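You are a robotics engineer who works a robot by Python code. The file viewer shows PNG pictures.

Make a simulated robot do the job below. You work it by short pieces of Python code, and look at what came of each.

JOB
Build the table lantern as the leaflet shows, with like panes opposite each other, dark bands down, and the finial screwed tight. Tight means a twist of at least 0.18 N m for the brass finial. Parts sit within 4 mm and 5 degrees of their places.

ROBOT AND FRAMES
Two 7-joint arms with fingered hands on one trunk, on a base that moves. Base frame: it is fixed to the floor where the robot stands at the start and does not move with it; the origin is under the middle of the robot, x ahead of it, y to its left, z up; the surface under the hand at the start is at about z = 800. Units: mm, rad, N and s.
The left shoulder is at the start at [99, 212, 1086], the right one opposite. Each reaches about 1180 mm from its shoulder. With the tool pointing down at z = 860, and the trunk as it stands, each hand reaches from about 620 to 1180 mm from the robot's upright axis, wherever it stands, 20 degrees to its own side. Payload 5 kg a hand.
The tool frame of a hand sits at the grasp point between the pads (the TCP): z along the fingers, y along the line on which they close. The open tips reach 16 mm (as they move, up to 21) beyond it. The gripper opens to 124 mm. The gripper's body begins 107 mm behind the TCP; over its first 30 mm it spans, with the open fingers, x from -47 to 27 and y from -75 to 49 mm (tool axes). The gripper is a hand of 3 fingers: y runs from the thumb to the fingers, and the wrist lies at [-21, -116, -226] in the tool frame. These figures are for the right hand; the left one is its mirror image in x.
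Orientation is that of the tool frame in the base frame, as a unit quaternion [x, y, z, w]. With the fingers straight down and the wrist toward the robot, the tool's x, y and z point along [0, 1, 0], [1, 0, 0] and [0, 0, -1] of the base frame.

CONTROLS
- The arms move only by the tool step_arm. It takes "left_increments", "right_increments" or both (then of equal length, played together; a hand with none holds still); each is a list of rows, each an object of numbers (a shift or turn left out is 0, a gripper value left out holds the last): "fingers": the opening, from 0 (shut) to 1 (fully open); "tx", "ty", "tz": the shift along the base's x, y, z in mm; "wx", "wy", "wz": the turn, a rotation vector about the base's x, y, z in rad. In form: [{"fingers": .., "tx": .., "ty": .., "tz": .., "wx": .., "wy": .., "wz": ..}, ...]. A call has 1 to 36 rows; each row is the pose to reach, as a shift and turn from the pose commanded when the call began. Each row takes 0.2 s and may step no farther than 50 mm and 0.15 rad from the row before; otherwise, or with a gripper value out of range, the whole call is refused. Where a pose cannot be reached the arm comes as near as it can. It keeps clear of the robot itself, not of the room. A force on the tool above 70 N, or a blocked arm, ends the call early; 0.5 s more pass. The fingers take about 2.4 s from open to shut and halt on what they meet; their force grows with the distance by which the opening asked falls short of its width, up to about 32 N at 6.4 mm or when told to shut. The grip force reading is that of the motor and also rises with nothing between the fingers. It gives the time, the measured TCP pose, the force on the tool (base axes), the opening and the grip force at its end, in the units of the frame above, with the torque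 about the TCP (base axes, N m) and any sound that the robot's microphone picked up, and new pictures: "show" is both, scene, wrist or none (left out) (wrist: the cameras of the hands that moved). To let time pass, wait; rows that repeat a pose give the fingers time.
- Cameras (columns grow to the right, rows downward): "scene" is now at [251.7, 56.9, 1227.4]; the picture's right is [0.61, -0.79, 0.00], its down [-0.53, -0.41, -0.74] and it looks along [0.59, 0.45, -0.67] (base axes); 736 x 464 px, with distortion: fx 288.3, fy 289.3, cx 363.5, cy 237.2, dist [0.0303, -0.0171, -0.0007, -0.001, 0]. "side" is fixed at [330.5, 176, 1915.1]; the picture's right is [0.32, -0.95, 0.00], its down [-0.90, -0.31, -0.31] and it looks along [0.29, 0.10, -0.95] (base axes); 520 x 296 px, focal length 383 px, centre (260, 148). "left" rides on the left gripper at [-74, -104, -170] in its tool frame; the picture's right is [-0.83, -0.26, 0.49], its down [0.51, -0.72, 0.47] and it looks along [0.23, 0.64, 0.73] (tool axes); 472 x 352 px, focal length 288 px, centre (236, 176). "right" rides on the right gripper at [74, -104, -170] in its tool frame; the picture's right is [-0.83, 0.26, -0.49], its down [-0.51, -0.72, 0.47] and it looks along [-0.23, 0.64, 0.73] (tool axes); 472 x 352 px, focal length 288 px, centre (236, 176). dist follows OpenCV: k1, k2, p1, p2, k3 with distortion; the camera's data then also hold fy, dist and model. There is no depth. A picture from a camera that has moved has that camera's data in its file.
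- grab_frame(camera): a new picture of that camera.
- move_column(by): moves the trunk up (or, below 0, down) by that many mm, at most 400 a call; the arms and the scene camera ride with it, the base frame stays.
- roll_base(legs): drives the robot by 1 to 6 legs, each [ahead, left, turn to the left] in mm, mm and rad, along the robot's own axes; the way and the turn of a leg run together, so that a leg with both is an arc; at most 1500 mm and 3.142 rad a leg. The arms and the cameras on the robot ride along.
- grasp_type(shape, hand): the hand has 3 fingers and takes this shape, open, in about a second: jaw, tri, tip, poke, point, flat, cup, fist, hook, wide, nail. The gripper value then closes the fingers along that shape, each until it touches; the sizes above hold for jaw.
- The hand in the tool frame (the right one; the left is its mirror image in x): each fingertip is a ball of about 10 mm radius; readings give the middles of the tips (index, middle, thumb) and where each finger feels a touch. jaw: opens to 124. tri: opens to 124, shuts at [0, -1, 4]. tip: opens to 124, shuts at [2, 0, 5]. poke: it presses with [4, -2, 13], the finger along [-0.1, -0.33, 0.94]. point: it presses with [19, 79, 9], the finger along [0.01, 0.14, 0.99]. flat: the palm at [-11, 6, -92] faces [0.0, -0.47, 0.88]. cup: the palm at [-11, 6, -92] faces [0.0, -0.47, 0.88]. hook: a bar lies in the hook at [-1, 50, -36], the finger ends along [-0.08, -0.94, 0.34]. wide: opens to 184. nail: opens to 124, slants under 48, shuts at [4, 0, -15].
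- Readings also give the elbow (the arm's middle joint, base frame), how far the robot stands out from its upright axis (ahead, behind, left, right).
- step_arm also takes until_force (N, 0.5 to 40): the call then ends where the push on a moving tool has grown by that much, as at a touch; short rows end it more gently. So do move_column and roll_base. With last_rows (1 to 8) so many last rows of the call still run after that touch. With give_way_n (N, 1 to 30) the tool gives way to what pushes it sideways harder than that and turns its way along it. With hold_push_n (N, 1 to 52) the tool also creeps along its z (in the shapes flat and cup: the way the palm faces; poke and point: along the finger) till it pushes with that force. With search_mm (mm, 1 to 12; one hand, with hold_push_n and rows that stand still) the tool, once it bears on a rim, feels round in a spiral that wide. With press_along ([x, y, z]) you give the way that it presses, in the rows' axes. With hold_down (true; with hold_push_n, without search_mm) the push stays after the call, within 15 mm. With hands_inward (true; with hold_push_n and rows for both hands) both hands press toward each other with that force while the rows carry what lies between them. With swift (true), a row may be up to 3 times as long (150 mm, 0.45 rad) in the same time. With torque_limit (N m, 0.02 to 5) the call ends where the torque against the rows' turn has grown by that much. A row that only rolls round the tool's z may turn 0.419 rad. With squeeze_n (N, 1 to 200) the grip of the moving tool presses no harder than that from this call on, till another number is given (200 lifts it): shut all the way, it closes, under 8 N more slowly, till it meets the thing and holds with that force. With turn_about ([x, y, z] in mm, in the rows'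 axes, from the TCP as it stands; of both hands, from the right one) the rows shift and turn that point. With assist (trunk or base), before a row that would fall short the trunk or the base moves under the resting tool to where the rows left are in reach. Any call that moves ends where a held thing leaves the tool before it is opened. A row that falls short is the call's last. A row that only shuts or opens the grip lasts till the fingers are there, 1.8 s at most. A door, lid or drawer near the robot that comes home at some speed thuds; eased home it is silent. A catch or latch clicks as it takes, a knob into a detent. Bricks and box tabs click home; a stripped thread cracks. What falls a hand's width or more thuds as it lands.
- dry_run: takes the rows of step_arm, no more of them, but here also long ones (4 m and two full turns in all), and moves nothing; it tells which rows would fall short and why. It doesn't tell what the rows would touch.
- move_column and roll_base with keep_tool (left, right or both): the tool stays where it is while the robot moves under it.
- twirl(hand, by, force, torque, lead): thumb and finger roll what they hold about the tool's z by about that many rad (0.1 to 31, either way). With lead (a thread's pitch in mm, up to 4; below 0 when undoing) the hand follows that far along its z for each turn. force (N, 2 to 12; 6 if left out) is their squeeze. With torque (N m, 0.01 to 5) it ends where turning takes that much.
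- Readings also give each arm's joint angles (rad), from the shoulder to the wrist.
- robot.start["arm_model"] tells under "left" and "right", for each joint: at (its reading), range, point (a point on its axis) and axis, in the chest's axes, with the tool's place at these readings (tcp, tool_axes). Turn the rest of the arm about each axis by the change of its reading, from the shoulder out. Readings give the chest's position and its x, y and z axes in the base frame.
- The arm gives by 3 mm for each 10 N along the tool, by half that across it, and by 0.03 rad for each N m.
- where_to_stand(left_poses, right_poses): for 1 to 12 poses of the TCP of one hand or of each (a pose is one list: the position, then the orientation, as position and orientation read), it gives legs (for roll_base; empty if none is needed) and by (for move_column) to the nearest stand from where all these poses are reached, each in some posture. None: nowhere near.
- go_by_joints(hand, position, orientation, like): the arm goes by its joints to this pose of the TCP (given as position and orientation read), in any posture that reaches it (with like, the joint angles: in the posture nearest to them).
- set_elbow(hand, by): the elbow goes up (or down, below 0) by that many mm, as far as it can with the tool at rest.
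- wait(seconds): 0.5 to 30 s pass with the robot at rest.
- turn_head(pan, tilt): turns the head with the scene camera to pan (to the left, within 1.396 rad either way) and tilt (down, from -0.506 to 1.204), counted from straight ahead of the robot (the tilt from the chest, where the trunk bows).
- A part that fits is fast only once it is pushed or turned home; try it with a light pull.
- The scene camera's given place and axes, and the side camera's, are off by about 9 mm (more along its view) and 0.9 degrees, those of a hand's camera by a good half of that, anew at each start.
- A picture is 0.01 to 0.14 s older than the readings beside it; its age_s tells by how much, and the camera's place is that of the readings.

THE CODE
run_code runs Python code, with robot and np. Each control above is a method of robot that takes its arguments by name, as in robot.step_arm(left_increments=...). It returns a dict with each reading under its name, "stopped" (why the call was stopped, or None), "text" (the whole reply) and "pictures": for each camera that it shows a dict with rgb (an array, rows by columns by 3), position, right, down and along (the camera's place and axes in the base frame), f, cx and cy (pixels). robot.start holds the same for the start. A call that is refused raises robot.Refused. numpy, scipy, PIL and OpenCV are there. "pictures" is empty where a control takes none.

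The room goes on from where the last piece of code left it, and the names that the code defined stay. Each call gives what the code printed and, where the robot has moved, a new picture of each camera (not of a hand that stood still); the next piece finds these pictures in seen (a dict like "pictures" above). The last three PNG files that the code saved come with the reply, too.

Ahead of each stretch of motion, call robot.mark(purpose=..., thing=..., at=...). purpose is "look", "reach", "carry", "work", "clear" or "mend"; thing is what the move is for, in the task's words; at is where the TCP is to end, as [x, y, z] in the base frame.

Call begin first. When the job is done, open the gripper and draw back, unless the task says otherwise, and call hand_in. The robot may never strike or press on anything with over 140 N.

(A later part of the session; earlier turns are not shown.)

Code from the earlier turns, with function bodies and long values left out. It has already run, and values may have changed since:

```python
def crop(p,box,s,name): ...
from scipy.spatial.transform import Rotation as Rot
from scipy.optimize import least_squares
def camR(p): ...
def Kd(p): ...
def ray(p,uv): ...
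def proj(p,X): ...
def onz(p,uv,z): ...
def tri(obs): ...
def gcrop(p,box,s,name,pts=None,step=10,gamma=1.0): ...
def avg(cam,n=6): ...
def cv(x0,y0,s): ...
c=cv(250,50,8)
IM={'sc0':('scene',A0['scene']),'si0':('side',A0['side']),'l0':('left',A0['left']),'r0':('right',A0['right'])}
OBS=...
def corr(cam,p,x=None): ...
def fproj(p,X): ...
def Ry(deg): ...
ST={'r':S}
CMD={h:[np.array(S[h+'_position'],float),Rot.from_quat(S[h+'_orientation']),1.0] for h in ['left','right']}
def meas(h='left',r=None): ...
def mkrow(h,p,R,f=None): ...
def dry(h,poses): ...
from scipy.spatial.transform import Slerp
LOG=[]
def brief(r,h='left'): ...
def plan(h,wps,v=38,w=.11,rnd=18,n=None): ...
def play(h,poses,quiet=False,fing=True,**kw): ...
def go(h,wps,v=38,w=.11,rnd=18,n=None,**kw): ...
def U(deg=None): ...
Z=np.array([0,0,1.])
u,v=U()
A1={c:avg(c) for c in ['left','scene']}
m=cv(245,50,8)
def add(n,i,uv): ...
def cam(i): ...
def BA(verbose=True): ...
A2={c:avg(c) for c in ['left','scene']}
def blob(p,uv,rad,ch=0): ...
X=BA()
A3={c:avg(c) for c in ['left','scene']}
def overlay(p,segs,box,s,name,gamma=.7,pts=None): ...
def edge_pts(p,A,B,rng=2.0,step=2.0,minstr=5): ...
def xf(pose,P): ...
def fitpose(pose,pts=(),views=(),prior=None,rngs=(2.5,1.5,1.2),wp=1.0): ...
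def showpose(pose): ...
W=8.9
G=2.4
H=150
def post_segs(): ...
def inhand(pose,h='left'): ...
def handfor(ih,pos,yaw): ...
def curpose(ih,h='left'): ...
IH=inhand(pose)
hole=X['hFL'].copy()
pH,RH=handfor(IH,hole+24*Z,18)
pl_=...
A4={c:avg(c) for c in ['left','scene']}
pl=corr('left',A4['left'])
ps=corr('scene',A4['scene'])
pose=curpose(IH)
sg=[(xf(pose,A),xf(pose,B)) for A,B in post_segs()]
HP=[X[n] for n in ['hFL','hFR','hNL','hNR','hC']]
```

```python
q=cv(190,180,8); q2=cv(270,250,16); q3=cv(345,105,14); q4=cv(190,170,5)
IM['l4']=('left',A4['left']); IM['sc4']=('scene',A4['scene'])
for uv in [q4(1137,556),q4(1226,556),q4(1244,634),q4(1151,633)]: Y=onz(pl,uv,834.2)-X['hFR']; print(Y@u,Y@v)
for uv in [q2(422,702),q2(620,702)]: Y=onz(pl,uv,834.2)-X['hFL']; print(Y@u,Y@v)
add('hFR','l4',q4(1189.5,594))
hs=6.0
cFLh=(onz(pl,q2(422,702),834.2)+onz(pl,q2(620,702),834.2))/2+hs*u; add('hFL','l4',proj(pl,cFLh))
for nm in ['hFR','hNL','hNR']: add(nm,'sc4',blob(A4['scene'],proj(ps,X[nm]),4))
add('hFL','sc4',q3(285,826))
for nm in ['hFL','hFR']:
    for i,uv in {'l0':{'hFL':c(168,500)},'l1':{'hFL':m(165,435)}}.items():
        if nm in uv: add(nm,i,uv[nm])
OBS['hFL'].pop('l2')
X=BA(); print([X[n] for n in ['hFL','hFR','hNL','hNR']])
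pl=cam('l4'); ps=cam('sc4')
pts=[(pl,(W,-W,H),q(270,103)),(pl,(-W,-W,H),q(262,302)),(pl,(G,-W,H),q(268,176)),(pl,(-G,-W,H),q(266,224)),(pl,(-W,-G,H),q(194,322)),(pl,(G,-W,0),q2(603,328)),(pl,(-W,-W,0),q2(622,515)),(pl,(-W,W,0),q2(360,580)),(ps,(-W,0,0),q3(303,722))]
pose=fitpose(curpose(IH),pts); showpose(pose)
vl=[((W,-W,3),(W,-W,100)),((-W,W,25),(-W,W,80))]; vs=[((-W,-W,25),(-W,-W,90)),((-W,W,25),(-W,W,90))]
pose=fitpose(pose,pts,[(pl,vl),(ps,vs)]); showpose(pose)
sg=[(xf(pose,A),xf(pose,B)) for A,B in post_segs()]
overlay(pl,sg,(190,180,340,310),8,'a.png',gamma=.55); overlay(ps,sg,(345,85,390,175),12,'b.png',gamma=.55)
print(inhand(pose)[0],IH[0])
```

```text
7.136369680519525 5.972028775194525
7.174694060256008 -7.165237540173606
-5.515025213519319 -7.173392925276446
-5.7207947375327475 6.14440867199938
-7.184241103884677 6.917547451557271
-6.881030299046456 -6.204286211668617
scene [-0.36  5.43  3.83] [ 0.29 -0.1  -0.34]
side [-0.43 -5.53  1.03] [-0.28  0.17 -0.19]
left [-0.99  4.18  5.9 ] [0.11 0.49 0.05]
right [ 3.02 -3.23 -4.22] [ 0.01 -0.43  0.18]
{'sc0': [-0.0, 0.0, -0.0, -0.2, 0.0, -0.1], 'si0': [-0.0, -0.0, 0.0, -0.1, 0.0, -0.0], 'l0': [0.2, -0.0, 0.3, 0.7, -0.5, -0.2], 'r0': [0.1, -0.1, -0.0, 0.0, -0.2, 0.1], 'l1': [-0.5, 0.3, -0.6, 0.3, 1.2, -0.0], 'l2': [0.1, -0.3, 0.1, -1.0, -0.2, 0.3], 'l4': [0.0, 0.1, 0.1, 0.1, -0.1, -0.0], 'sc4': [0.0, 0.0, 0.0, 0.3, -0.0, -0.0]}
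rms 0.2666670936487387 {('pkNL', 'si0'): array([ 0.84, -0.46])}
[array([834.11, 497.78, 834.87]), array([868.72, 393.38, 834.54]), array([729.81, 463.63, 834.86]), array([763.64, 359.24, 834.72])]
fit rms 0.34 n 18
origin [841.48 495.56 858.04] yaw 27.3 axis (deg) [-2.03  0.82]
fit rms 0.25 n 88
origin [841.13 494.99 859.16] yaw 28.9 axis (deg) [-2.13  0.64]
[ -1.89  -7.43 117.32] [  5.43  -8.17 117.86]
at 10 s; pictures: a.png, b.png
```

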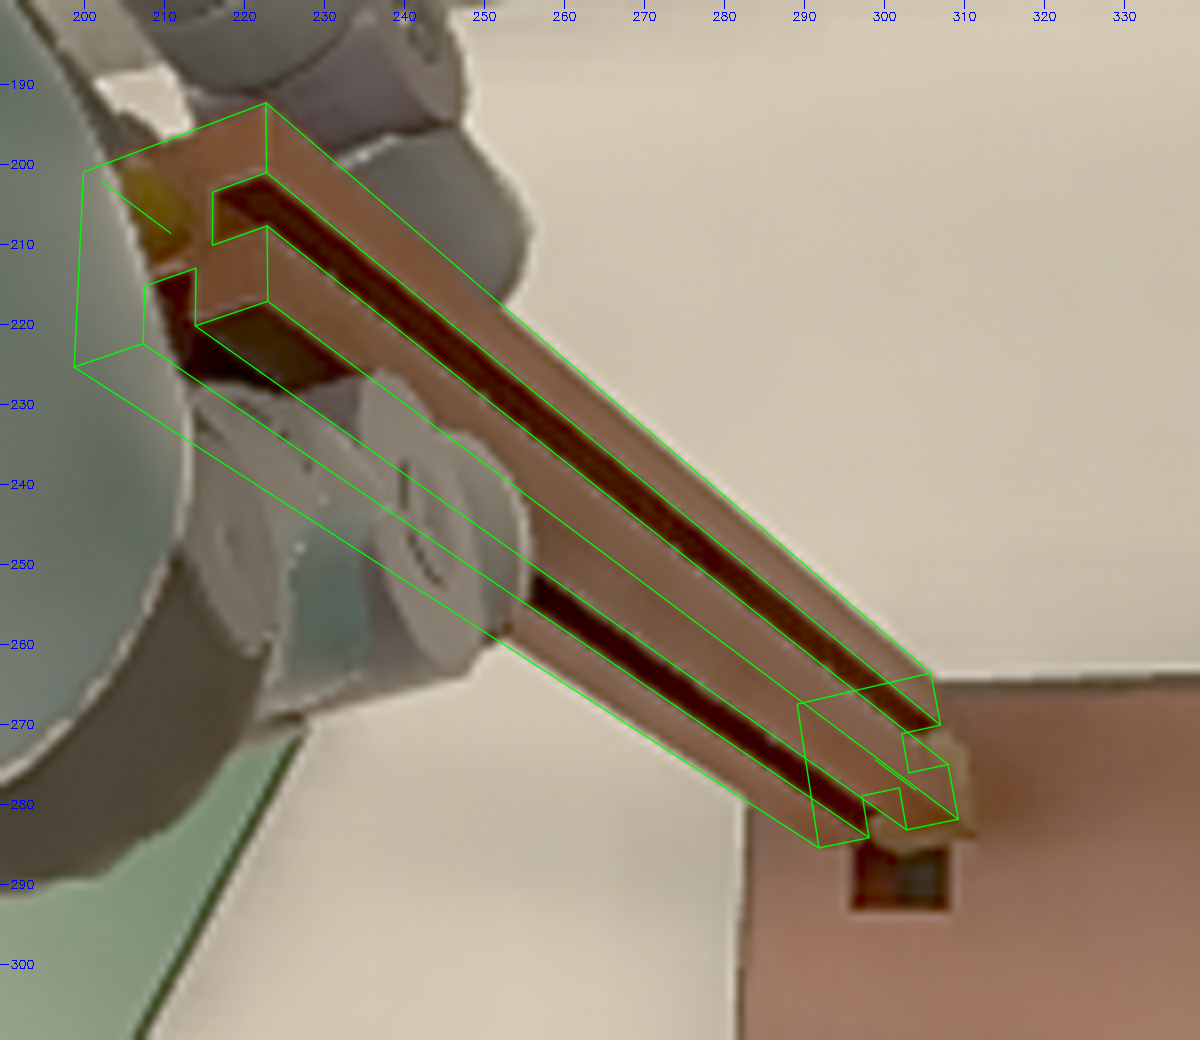

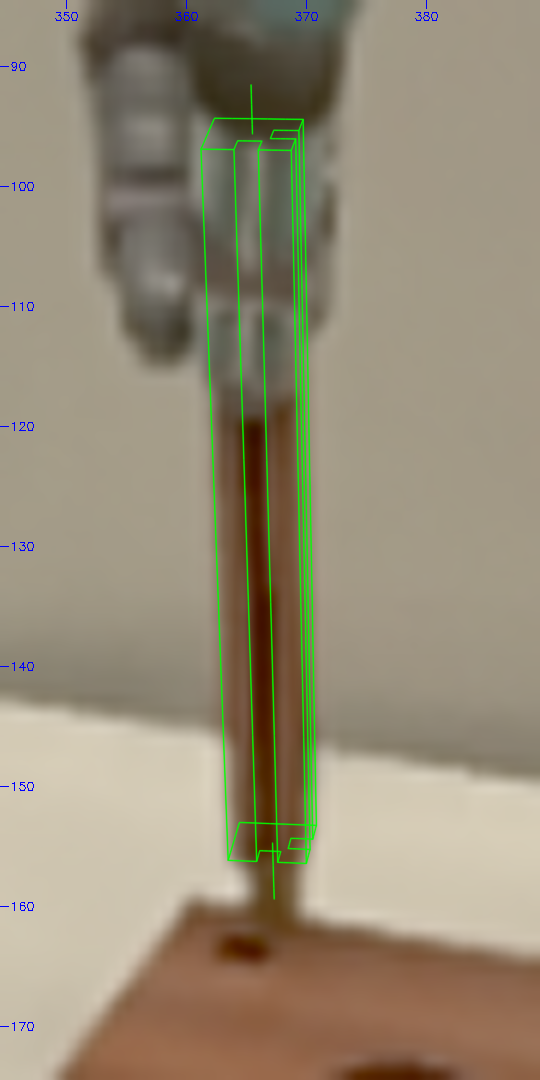

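```python
def tocmd(pH,RH,h='left'):
    pT,RT=meas(h); return CMD[h][0]+(pH-pT),(RH*RT.inv())*CMD[h][1]
def post_refit(pose0,pl,ps=None,show=True,box=(190,170,340,310),scbox=None):
    vl=[((W,-W,15),(W,-W,100)),((-W,W,30),(-W,W,80))]
    return vl
IH=inhand(pose); hole=X['hFL'].copy()
pH,RH=tocmd(*handfor(IH,hole+22.5*Z,18))
r=go('left',[(pH,RH)],n=4)
A5={c:avg(c) for c in ['left','scene']}
pl=corr('left',A5['left']); ps=corr('scene',A5['scene']); pose=curpose(IH); showpose(pose)
def holesegs(cs,hw=6.5,yaw=None):
    uu,vv=U(yaw); s=[]
    for c_ in cs:
        k_=[c_+hw*(a*uu+b*vv) for a,b in [(1,1),(1,-1),(-1,-1),(-1,1)]]; s+=[(k_[i],k_[(i+1)%4]) for i in range(4)]
    return s
HP=[X[n] for n in ['hFL','hFR','hNL','hNR']]
sg=[(xf(pose,A),xf(pose,B)) for A,B in post_segs()]+holesegs(HP)
overlay(pl,sg,(190,180,340,310),8,'a.png',gamma=.55); overlay(ps,sg,(345,85,410,195),10,'b.png',gamma=.55)
gcrop(A5['left'],(275,250,335,305),16,'c.png',gamma=.55,step=5)
```

```text
t=11.3 stop=None left p=[831.6 498.  976.5] yaw=30.9 z_axis=[0.051, 0.038, -0.998] F=[0.6, 0.0, -0.4] T=[0.04, 0.01, -0.01] open=6.2 grip=24.9
    left_fingertips: [[-11.0, 13.6, 4.9], [14.5, 3.5, 1.5], [-3.2, -14.1, 3.3]]
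    left_touch: [[-9.5, 8.0, 5.5], -, [-3.7, -9.9, 2.5]]
    left joints allow a turn about the tool's z of: [2.967, -2.269]
origin [832.21 496.98 858.93] yaw 17.9 axis (deg) [-0.21 -0.22]
at 11 s; pictures: scene, left, side, a.png, b.png, c.png
```

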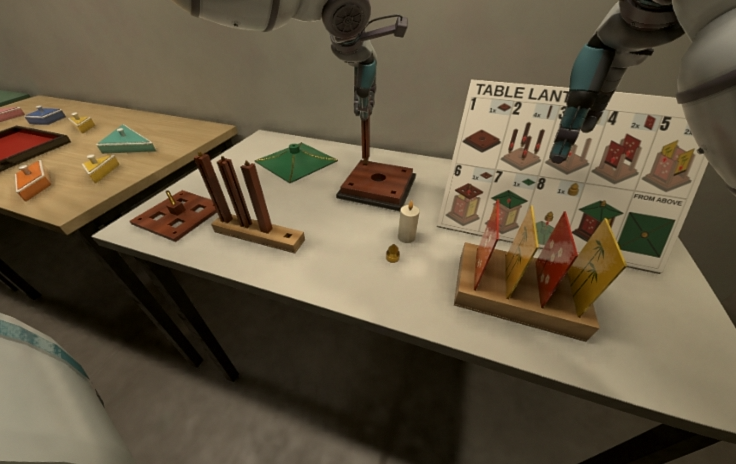

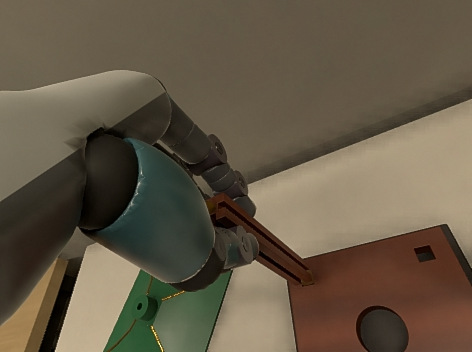

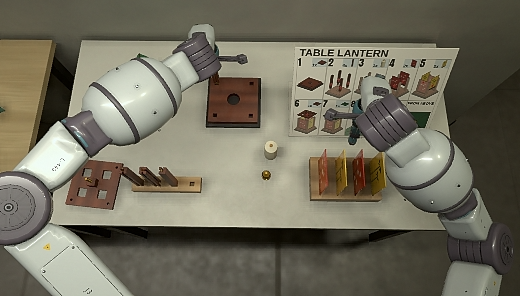

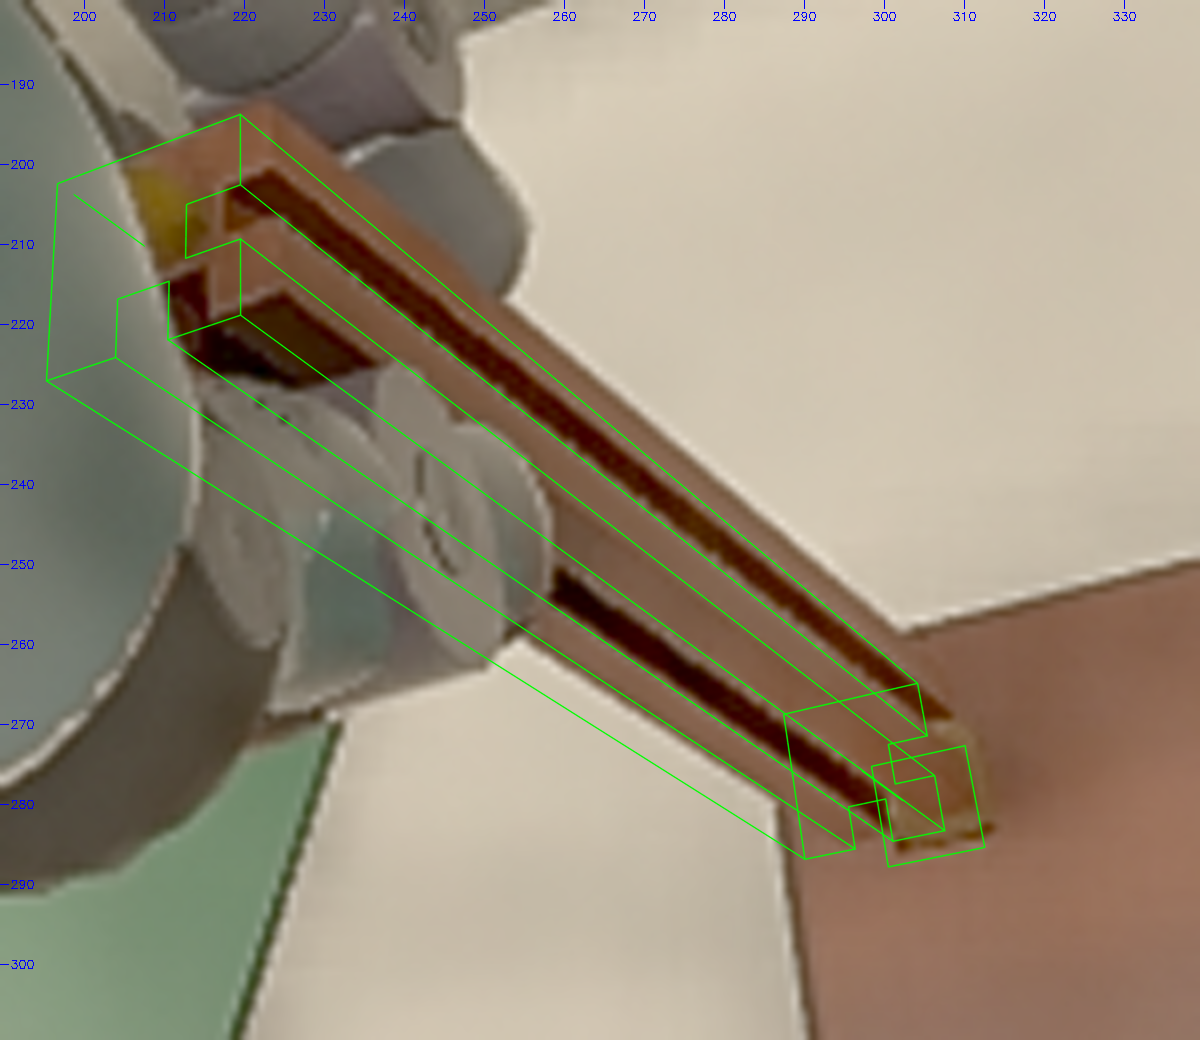

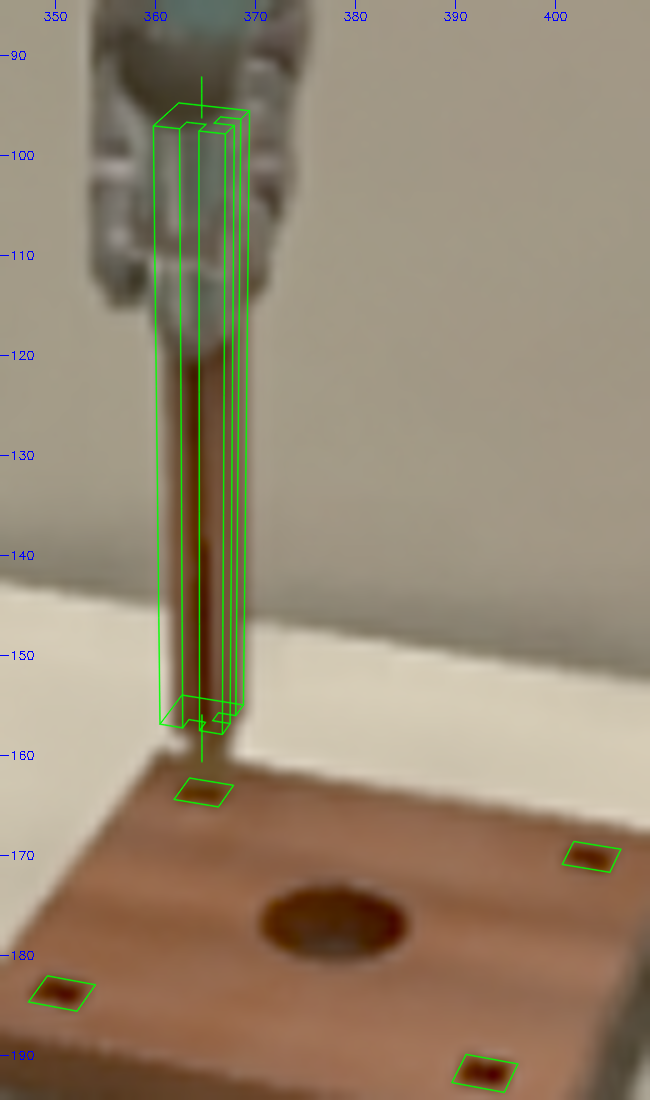

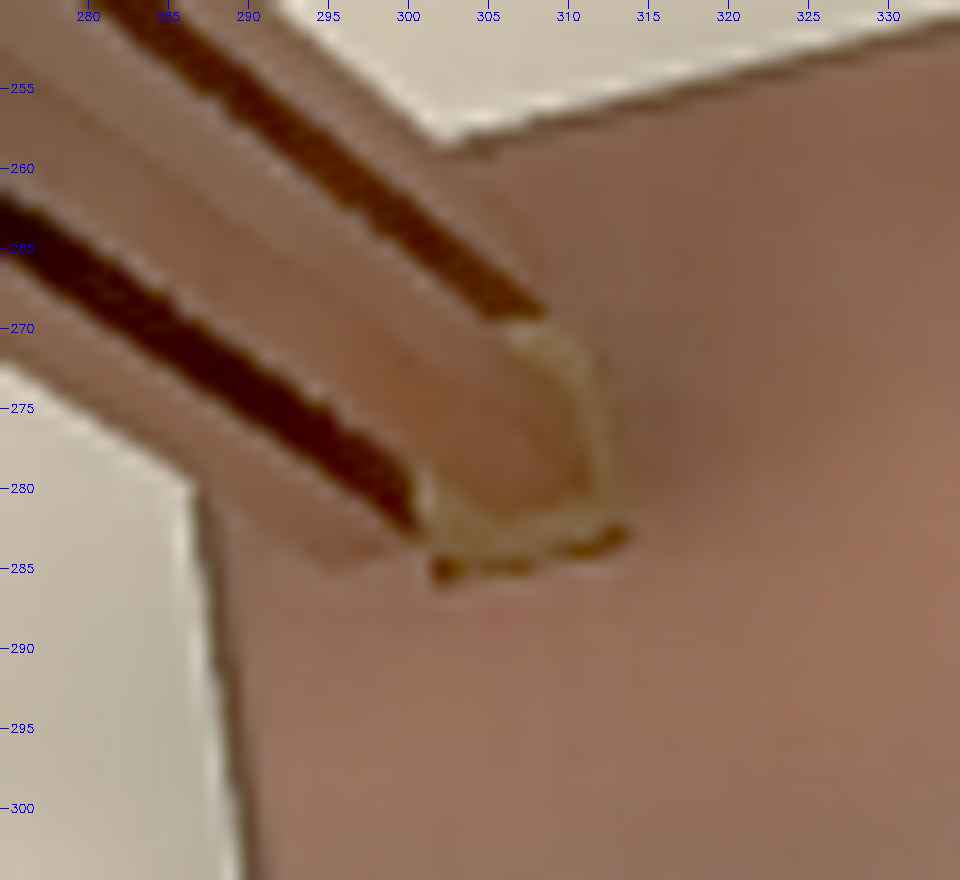

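```python
for Aa,rr in [(A1,LOG[0]),(A2,LOG[2]),(A3,LOG[3]),(A4,LOG[4]),(A5,LOG[5])]:
    pT,RT=meas('left',rr); print(RT.inv().apply(Aa['left']['position']-pT),np.round(RT.inv().apply(Aa['left']['along']),4),np.round(RT.inv().apply(Aa['left']['right']),4))
print([robot.grab_frame(camera='left')['pictures']['left']['position'] for i in range(3)], robot.grab_frame(camera='left').keys())
BC=np.mean(HP,0); dv=(HP[0]+HP[1]-HP[2]-HP[3])/2; dw=(HP[0]+HP[2]-HP[1]-HP[3])/2
print(BC,np.degrees(np.arctan2(dv[1],dv[0])),np.degrees(np.arctan2(dw[1],dw[0]))-90,np.linalg.norm(dv),np.linalg.norm(dw))
BYAW=18.05
def B(a,b,z=0): uu,vv=U(BYAW); return BC+a*uu+b*vv+z*Z
q2=cv(275,250,16)
gcrop(A5['left'],(270,210,472,352),6,'a.png',gamma=.55,pts=proj(pl,[B(55,-55),B(0,0),B(75,-75),B(75,75)]))
```

```text
[ -73.41 -104.33 -169.05] [0.23 0.64 0.73] [-0.83 -0.26  0.49]
[ -72.52 -103.88 -171.11] [0.24 0.64 0.73] [-0.83 -0.26  0.49]
[ -72.34 -105.66 -171.35] [0.23 0.64 0.73] [-0.83 -0.26  0.49]
[ -71.83 -104.23 -170.92] [0.23 0.64 0.73] [-0.83 -0.26  0.49]
[ -73.51 -103.25 -169.22] [0.23 0.64 0.73] [-0.83 -0.26  0.49]
[array([ 772.2,  375.7, 1138.4]), array([ 772.2,  375.7, 1138.4]), array([ 772.2,  375.7, 1138.4])] dict_keys(['stopped', 'text', 'taken', 'pictures'])
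[799.07 428.51 834.75] 18.05858120700799 18.149646766554866 110.12093515425997 109.86144520627126
at 11 s; pictures: a.png
```

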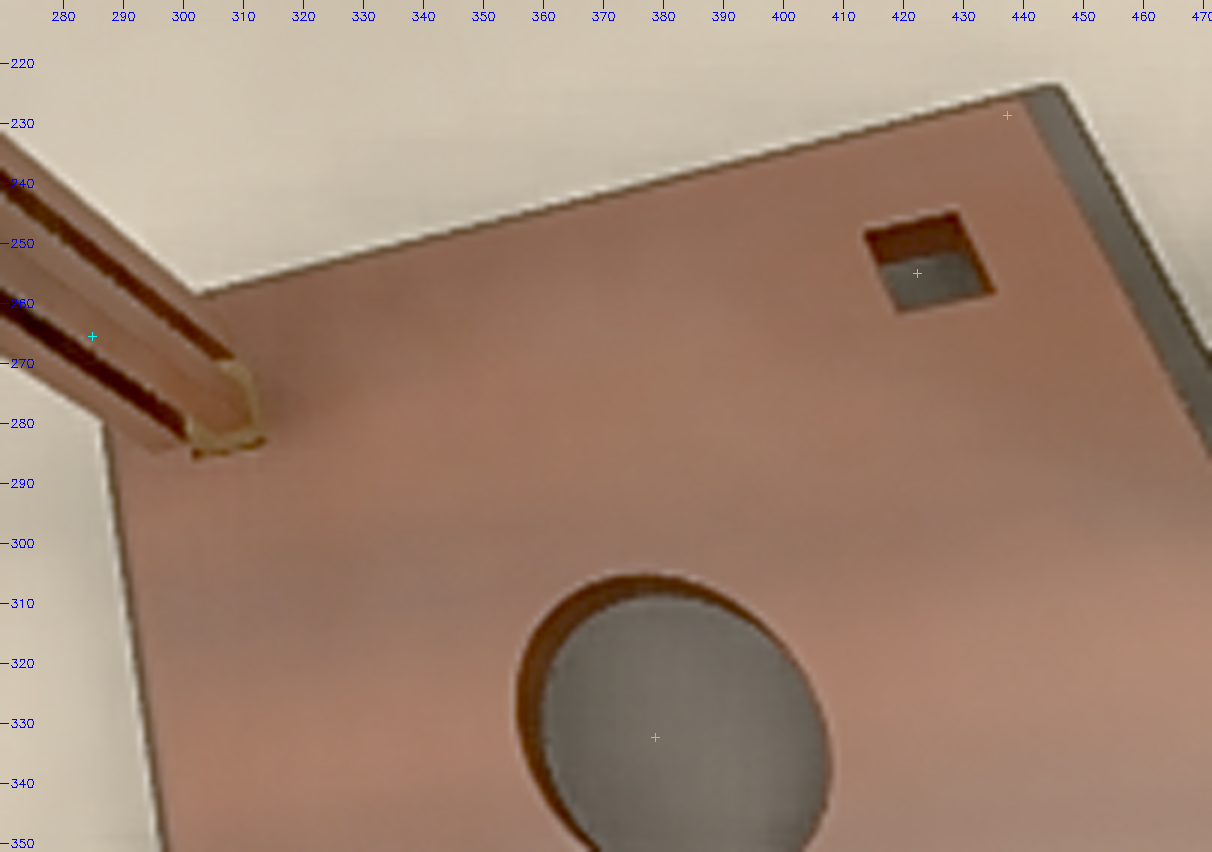

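```python
def register(p,pts=(),segs=(),sig=(1.2,.002),rngs=(3,1.5,1.2),verbose=True):
    """small change of the camera's pose so that known points (X,uv) and edges fall on the picture"""
    x=np.zeros(6)
    for rng in (rngs if segs else [0]):
        q=corr(None,p,x); e=[]
        for A_,B_ in segs: e+=edge_pts(q,np.array(A_,float),np.array(B_,float),rng,step=4)
        def res(x):
            q=corr(None,p,x); r=[x[:3]/sig[0]*.3,x[3:]/sig[1]*.3]+[proj(q,P)-uv for P,uv in pts]
            if e: r.append(((np.atleast_2d(proj(q,np.array([k[0] for k in e])))-np.array([k[1] for k in e]))*np.array([k[2] for k in e])).sum(1)*.5)
            return np.concatenate(r)
        s=least_squares(res,x,loss='soft_l1',f_scale=.4,x_scale=[1,1,1,.003,.003,.003]); x=s.x
    if verbose: print('register',x[:3],x[3:]*1000,'rms',np.sqrt(np.mean(s.fun[6:]**2)).round(2))
    return corr(None,p,x)
q=cv(270,210,6); q1=cv(190,180,8)
pl=register(corr('left',A5['left']),[(B(61.5,-48.5),q(862,231)),(B(61.5,-61.5),q(958,209)),(B(48.5,-61.5),q(997,294)),(B(48.5,-48.5),q(898,314)),(B(48.5,61.5),q2(430,590)),(B(48.5,48.5),q2(632,545))],[(B(40,75),B(-10,75))])
ps=register(corr('scene',A5['scene']),[(X[n],blob(A5['scene'],proj(ps,X[n]),4)) for n in ['hFR','hNL','hNR']])
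pts=[(pl,(W,-W,H),q1(267,100)),(pl,(-W,-W,H),q1(287,290)),(pl,(G,-W,H),q1(276,167)),(pl,(-W,-G,H),q1(209,315)),(pl,(G,-W,0),q2(548,317)),(pl,(-W,-W,0),q2(597,497)),(pl,(-W,W,0),q2(328,572))]
p0=curpose(IH)
pose=fitpose(p0,pts,prior=lambda x:(x[2]-p0[2])*.3)
pose=fitpose(pose,pts,[(pl,[((W,-W,15),(W,-W,100)),((-W,W,25),(-W,W,80))]),(ps,[((-W,W,20),(-W,W,90)),((W,-W,20),(W,-W,90))])],prior=lambda x:(x[2]-p0[2])*.3); showpose(pose)
tip=xf(pose,(0,0,-18)); print('tip-hole',tip-B(55,55),(tip-B(55,55))@u,(tip-B(55,55))@v)
T=6
def tenon(): 
    k_=[(T,T),(T,-T),(-T,-T),(-T,T)]; return [((*k_[i],-18),(*k_[(i+1)%4],-18)) for i in range(4)]
sg=[(xf(pose,A),xf(pose,B_)) for A,B_ in post_segs()+tenon()]+holesegs([B(55,55)])
overlay(pl,sg,(190,180,340,310),8,'a.png',gamma=.55); overlay(pl,sg,(275,250,335,305),16,'b.png',gamma=.55)
```

```text
register [1.34 2.94 4.5 ] [0.8  0.1  1.35] rms 0.46
register [ 0.03 -0.01  0.12] [ 0.18 -0.06 -0.01] rms 0.08
fit rms 0.56 n 15
fit rms 0.33 n 85
origin [834.96 496.15 850.29] yaw 22.3 axis (deg) [-0.36  0.55]
tip-hole [ 0.75 -1.87 -2.46] 0.13721046153026514 -2.009904651857516
at 11 s; pictures: a.png, b.png
```

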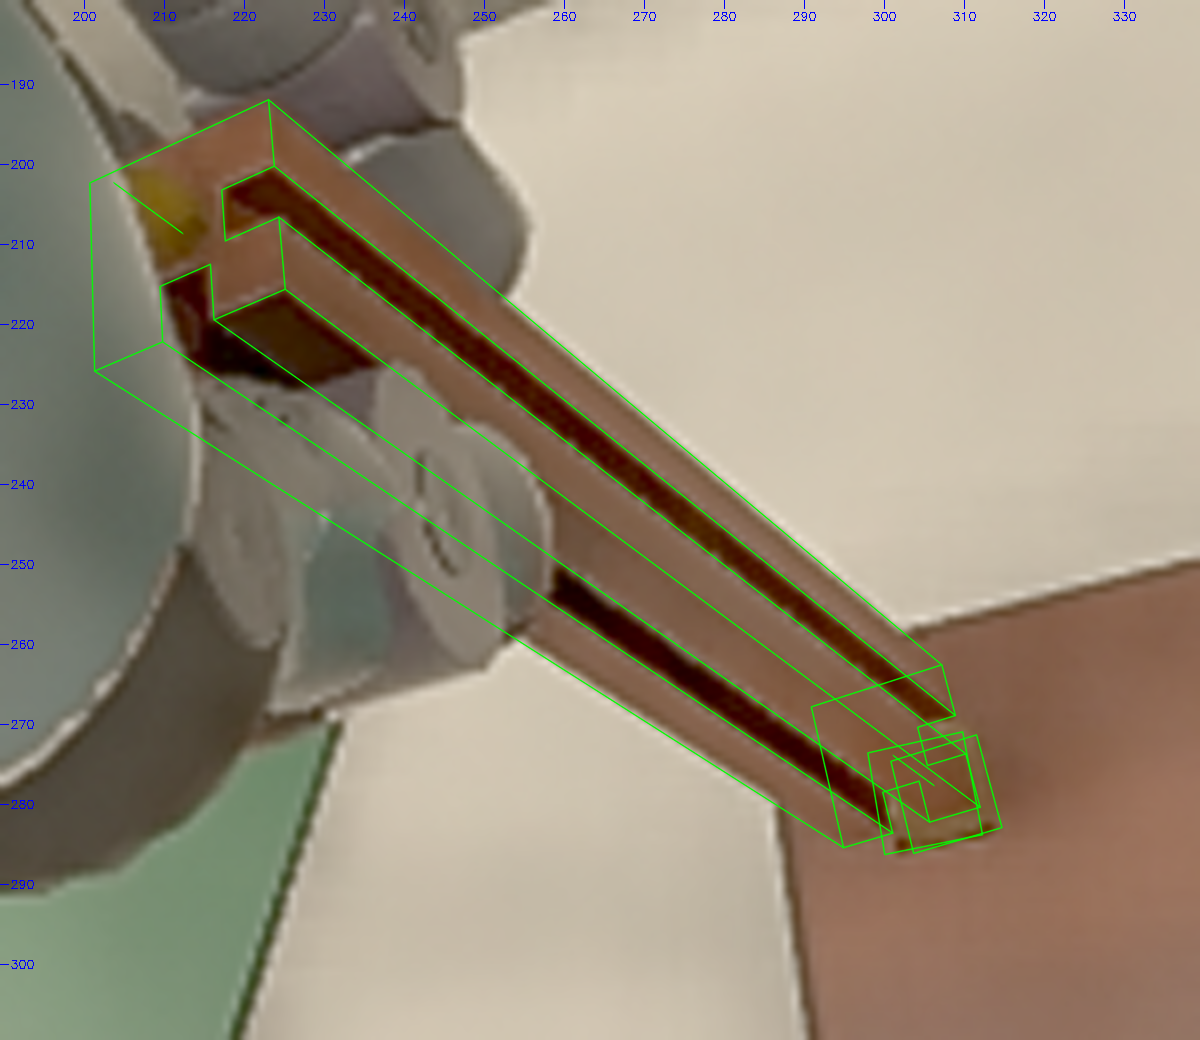

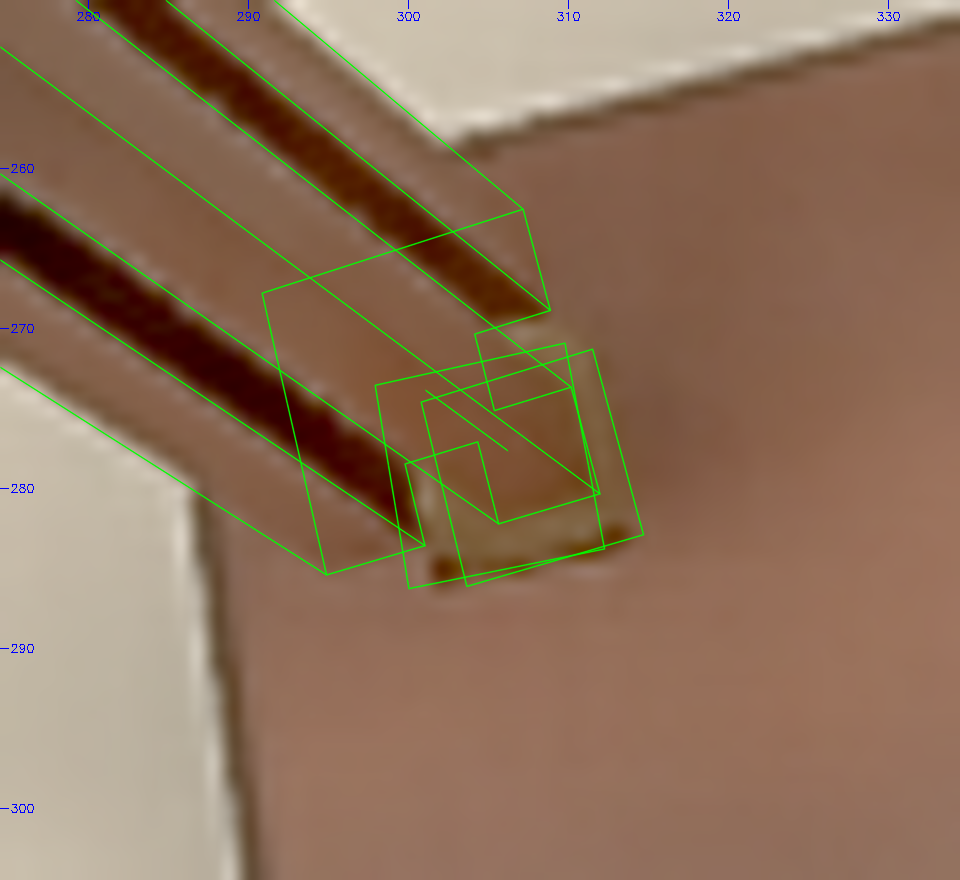

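```python
def turned(h,pt,deg=0,shift=(0,0,0),rv=None):
    Rz=Rot.from_euler('z',deg,degrees=True) if rv is None else Rot.from_rotvec(rv)
    return pt+Rz.apply(CMD[h][0]-pt)+np.array(shift),Rz*CMD[h][1]
p1,R1=turned('left',np.array([834.5,497,840]),-4,.7*u+1.7*v)
print(CMD['left'][0],p1)
robot.mark(purpose='carry',thing='first post',at=(p1-23*Z).tolist())
poses=[(p1-dz*Z,R1,None) for dz in [0,1,3,5,7,10,13,16,19,22,24,26,28]]
r=play('left',poses,fing=False,until_force=7)
A6={c:avg(c,3) for c in ['left','scene']}
gcrop(A6['left'],(190,180,340,310),8,'a.png',gamma=.55);gcrop(A6['scene'],(345,85,410,195),10,'b.png',gamma=.55)
```

```text
[833.13 497.54 974.87] [833.31 499.47 974.87]
t=14.6 stop=stopped in row 13 (left hand): the force on the tool changed by as much as was asked; the commanded pose now lies on the row's line, as far along as the tool got left p=[831.2 499.5 953.9] yaw=27.3 z_axis=[0.058, 0.033, -0.998] F=[0.9, 0.7, 1.6] T=[0.01, -0.07, 0.02] open=6.3 grip=25.1
    left_fingertips: [[-11.0, 13.5, 5.4], [14.5, 3.5, 1.5], [-3.4, -12.9, 2.3]]
    left_touch: [[-9.8, 7.5, 4.8], -, [-6.6, -6.6, 1.9]]
    left joints allow a turn about the tool's z of: [3.142, -2.443]
    stopped in row 13 (left hand): the force on the tool changed by as much as was asked; the commanded pose now lies on the row's line, as far along as the tool got
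at 15 s; pictures: scene, left, side, a.png, b.png
```

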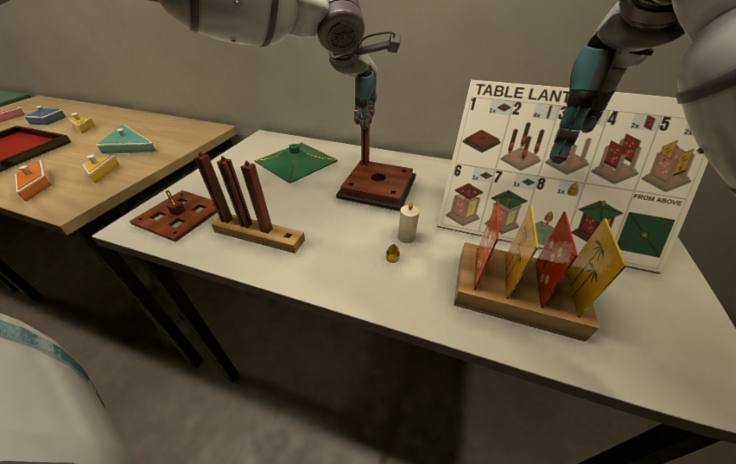

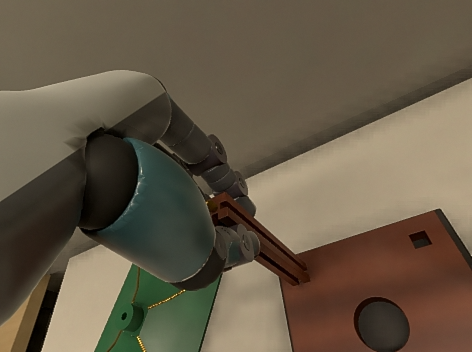

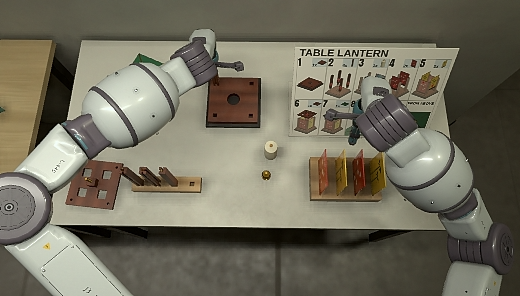

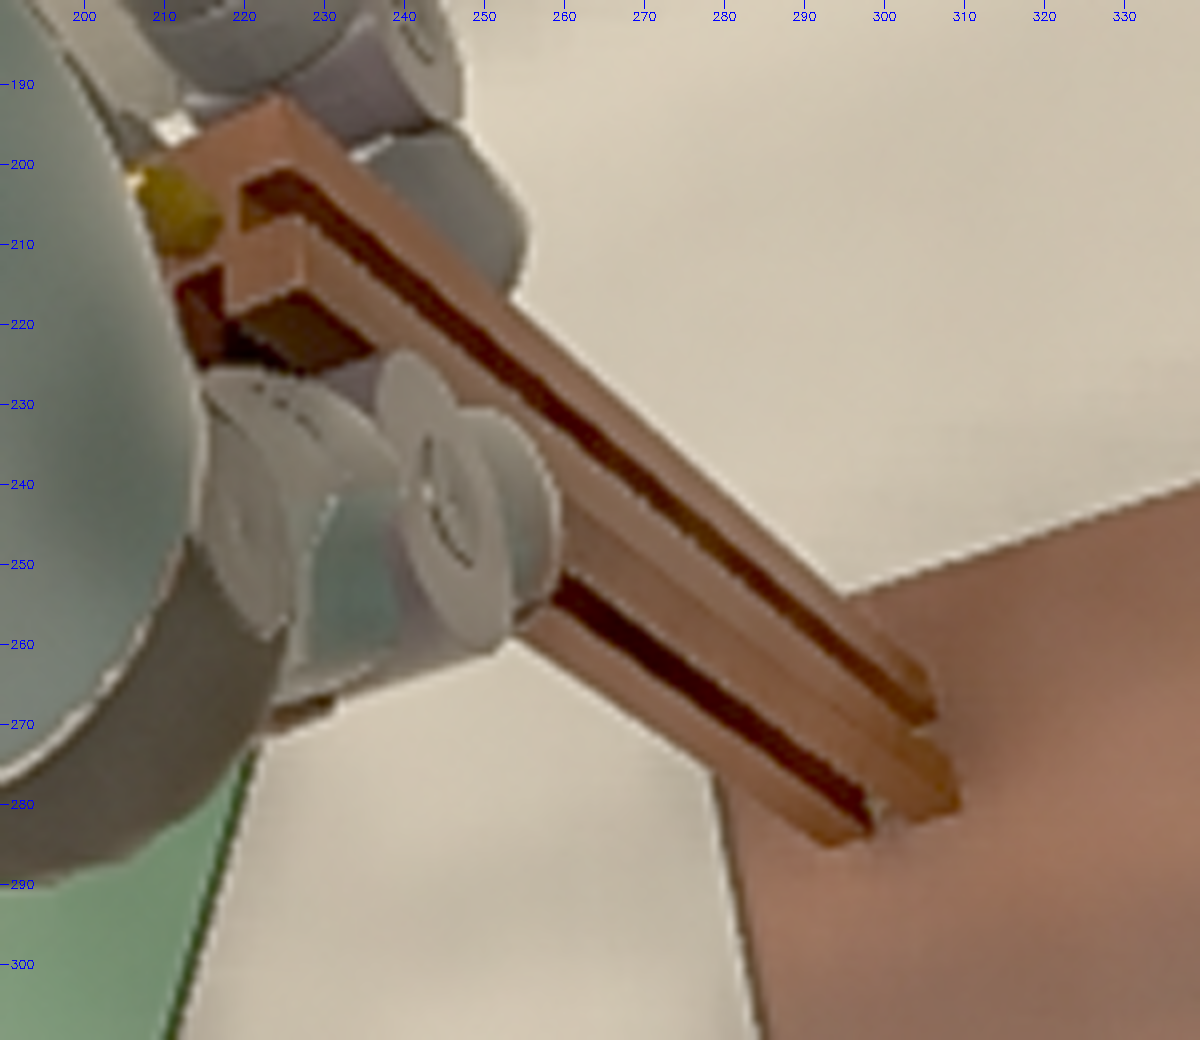

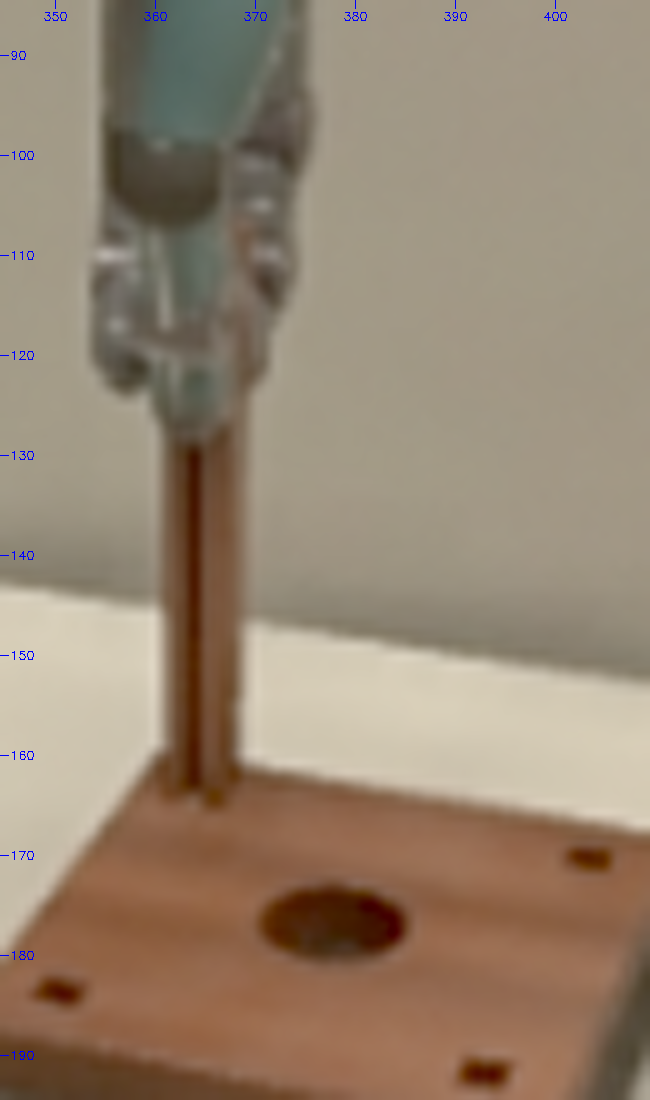

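```python
def play(h,poses,quiet=False,fing=True,**kw):
    rows=[mkrow(h,p,R,f if fing else None) for p,R,f in poses]; start=(CMD[h][0].copy(),CMD[h][1])
    r=robot.step_arm(**{h+'_increments':rows},**kw); ST['r']=r; LOG.append(r)
    pm,Rm=meas(h,r)
    if 'hold_push_n' in kw or 'give_way_n' in kw: CMD[h][0],CMD[h][1]=pm,Rm
    elif r['stopped']:
        ch=[start]+[(np.array(p,float),R) for p,R,_ in poses]; best=None
        for (a,Ra),(b,Rb) in zip(ch,ch[1:]):
            for t in np.linspace(0,1,21):
                pp=a+t*(b-a); RR=Slerp([0,1],Rot.concatenate([Ra,Rb]))(t); e=np.linalg.norm(pp-pm)+100*(RR*Rm.inv()).magnitude()
                if best is None or e<best[0]: best=(e,pp,RR)
        CMD[h][0],CMD[h][1]=best[1:] if best[0]<8 else (pm,Rm)
    else: CMD[h][0],CMD[h][1]=np.array(poses[-1][0],float),poses[-1][1]
    if fing and poses[-1][2] is not None: CMD[h][2]=poses[-1][2]
    if not quiet: brief(r,h)
    return r
CMD['left'][0]=np.array([833.31,499.47,953.2]); CMD['left'][1]=R1
robot.mark(purpose='work',thing='first post',at=[833,499,950])
p=CMD['left'][0]
r=play('left',[(p-dz*Z,R1,None) for dz in [2,4,6,8]],fing=False,until_force=13)
```

```text
t=15.7 stop=None left p=[833.1 498.8 952.3] yaw=27.2 z_axis=[0.058, 0.033, -0.998] F=[1.1, 1.0, 13.6] T=[-0.08, -0.08, 0.01] open=6.2 grip=24.7
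    left_fingertips: [[-11.0, 13.5, 5.4], [14.5, 3.5, 1.5], [-3.4, -12.9, 2.3]]
    left_touch: [[-10.0, 7.1, 5.5], -, [-5.5, -5.1, 0.7]]
    left joints allow a turn about the tool's z of: [3.142, -2.443]
at 16 s; pictures: scene, side
```

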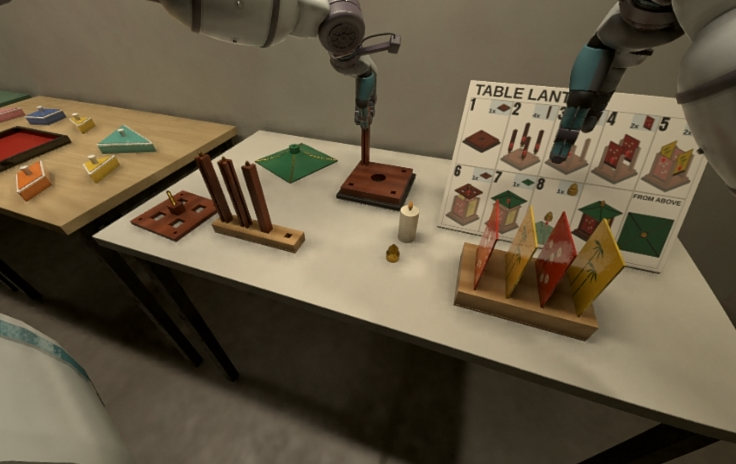

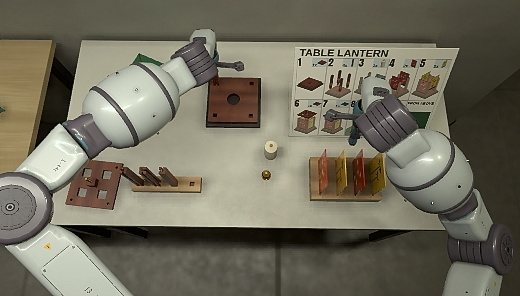

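```python
robot.mark(purpose='clear',thing='first post',at=[833,499,1030])
p=np.array([833.3,499.4,953.0])
poses=[(p,R1,0.0),(p,R1,.36)]+[(p+dz*Z,R1,.36) for dz in [10,30,55,72,78]]
r=play('left',poses)
def shape(s,h='left'):
    r=robot.grasp_type(shape=s,hand=h); ST['r']=r; LOG.append(r); CMD[h][2]=1.0; brief(r,h); return r
r=shape('tip')
A7={c:avg(c,3) for c in ['left','scene']}
gcrop(A7['left'],(100,100,472,352),3,'a.png',gamma=.6);gcrop(A7['scene'],(325,45,430,215),6,'b.png',gamma=.55)
```

```text
t=18.7 stop=None left p=[ 834.   500.4 1030.1] yaw=27.2 z_axis=[0.05, 0.033, -0.998] F=[0.0, -1.3, 0.8] T=[0.0, -0.02, -0.01] open=46.3 grip=0.0
    left_fingertips: [[-8.9, 32.9, 4.8], [15.7, 32.1, 4.5], [-0.3, -32.5, 3.5]]
    left joints allow a turn about the tool's z of: [2.618, -2.094]
t=19.7 stop=None left p=[ 834.   500.2 1029.9] yaw=27.2 z_axis=[0.05, 0.033, -0.998] F=[-0.4, 0.5, -0.1] T=[0.0, 0.0, -0.03] open=113.0 grip=0.1
    left_fingertips: [[-1.2, 70.2, 3.1], [13.1, -3.8, -53.6], [0.3, -72.0, 1.8]]
at 20 s; pictures: scene, left, side, a.png, b.png
```

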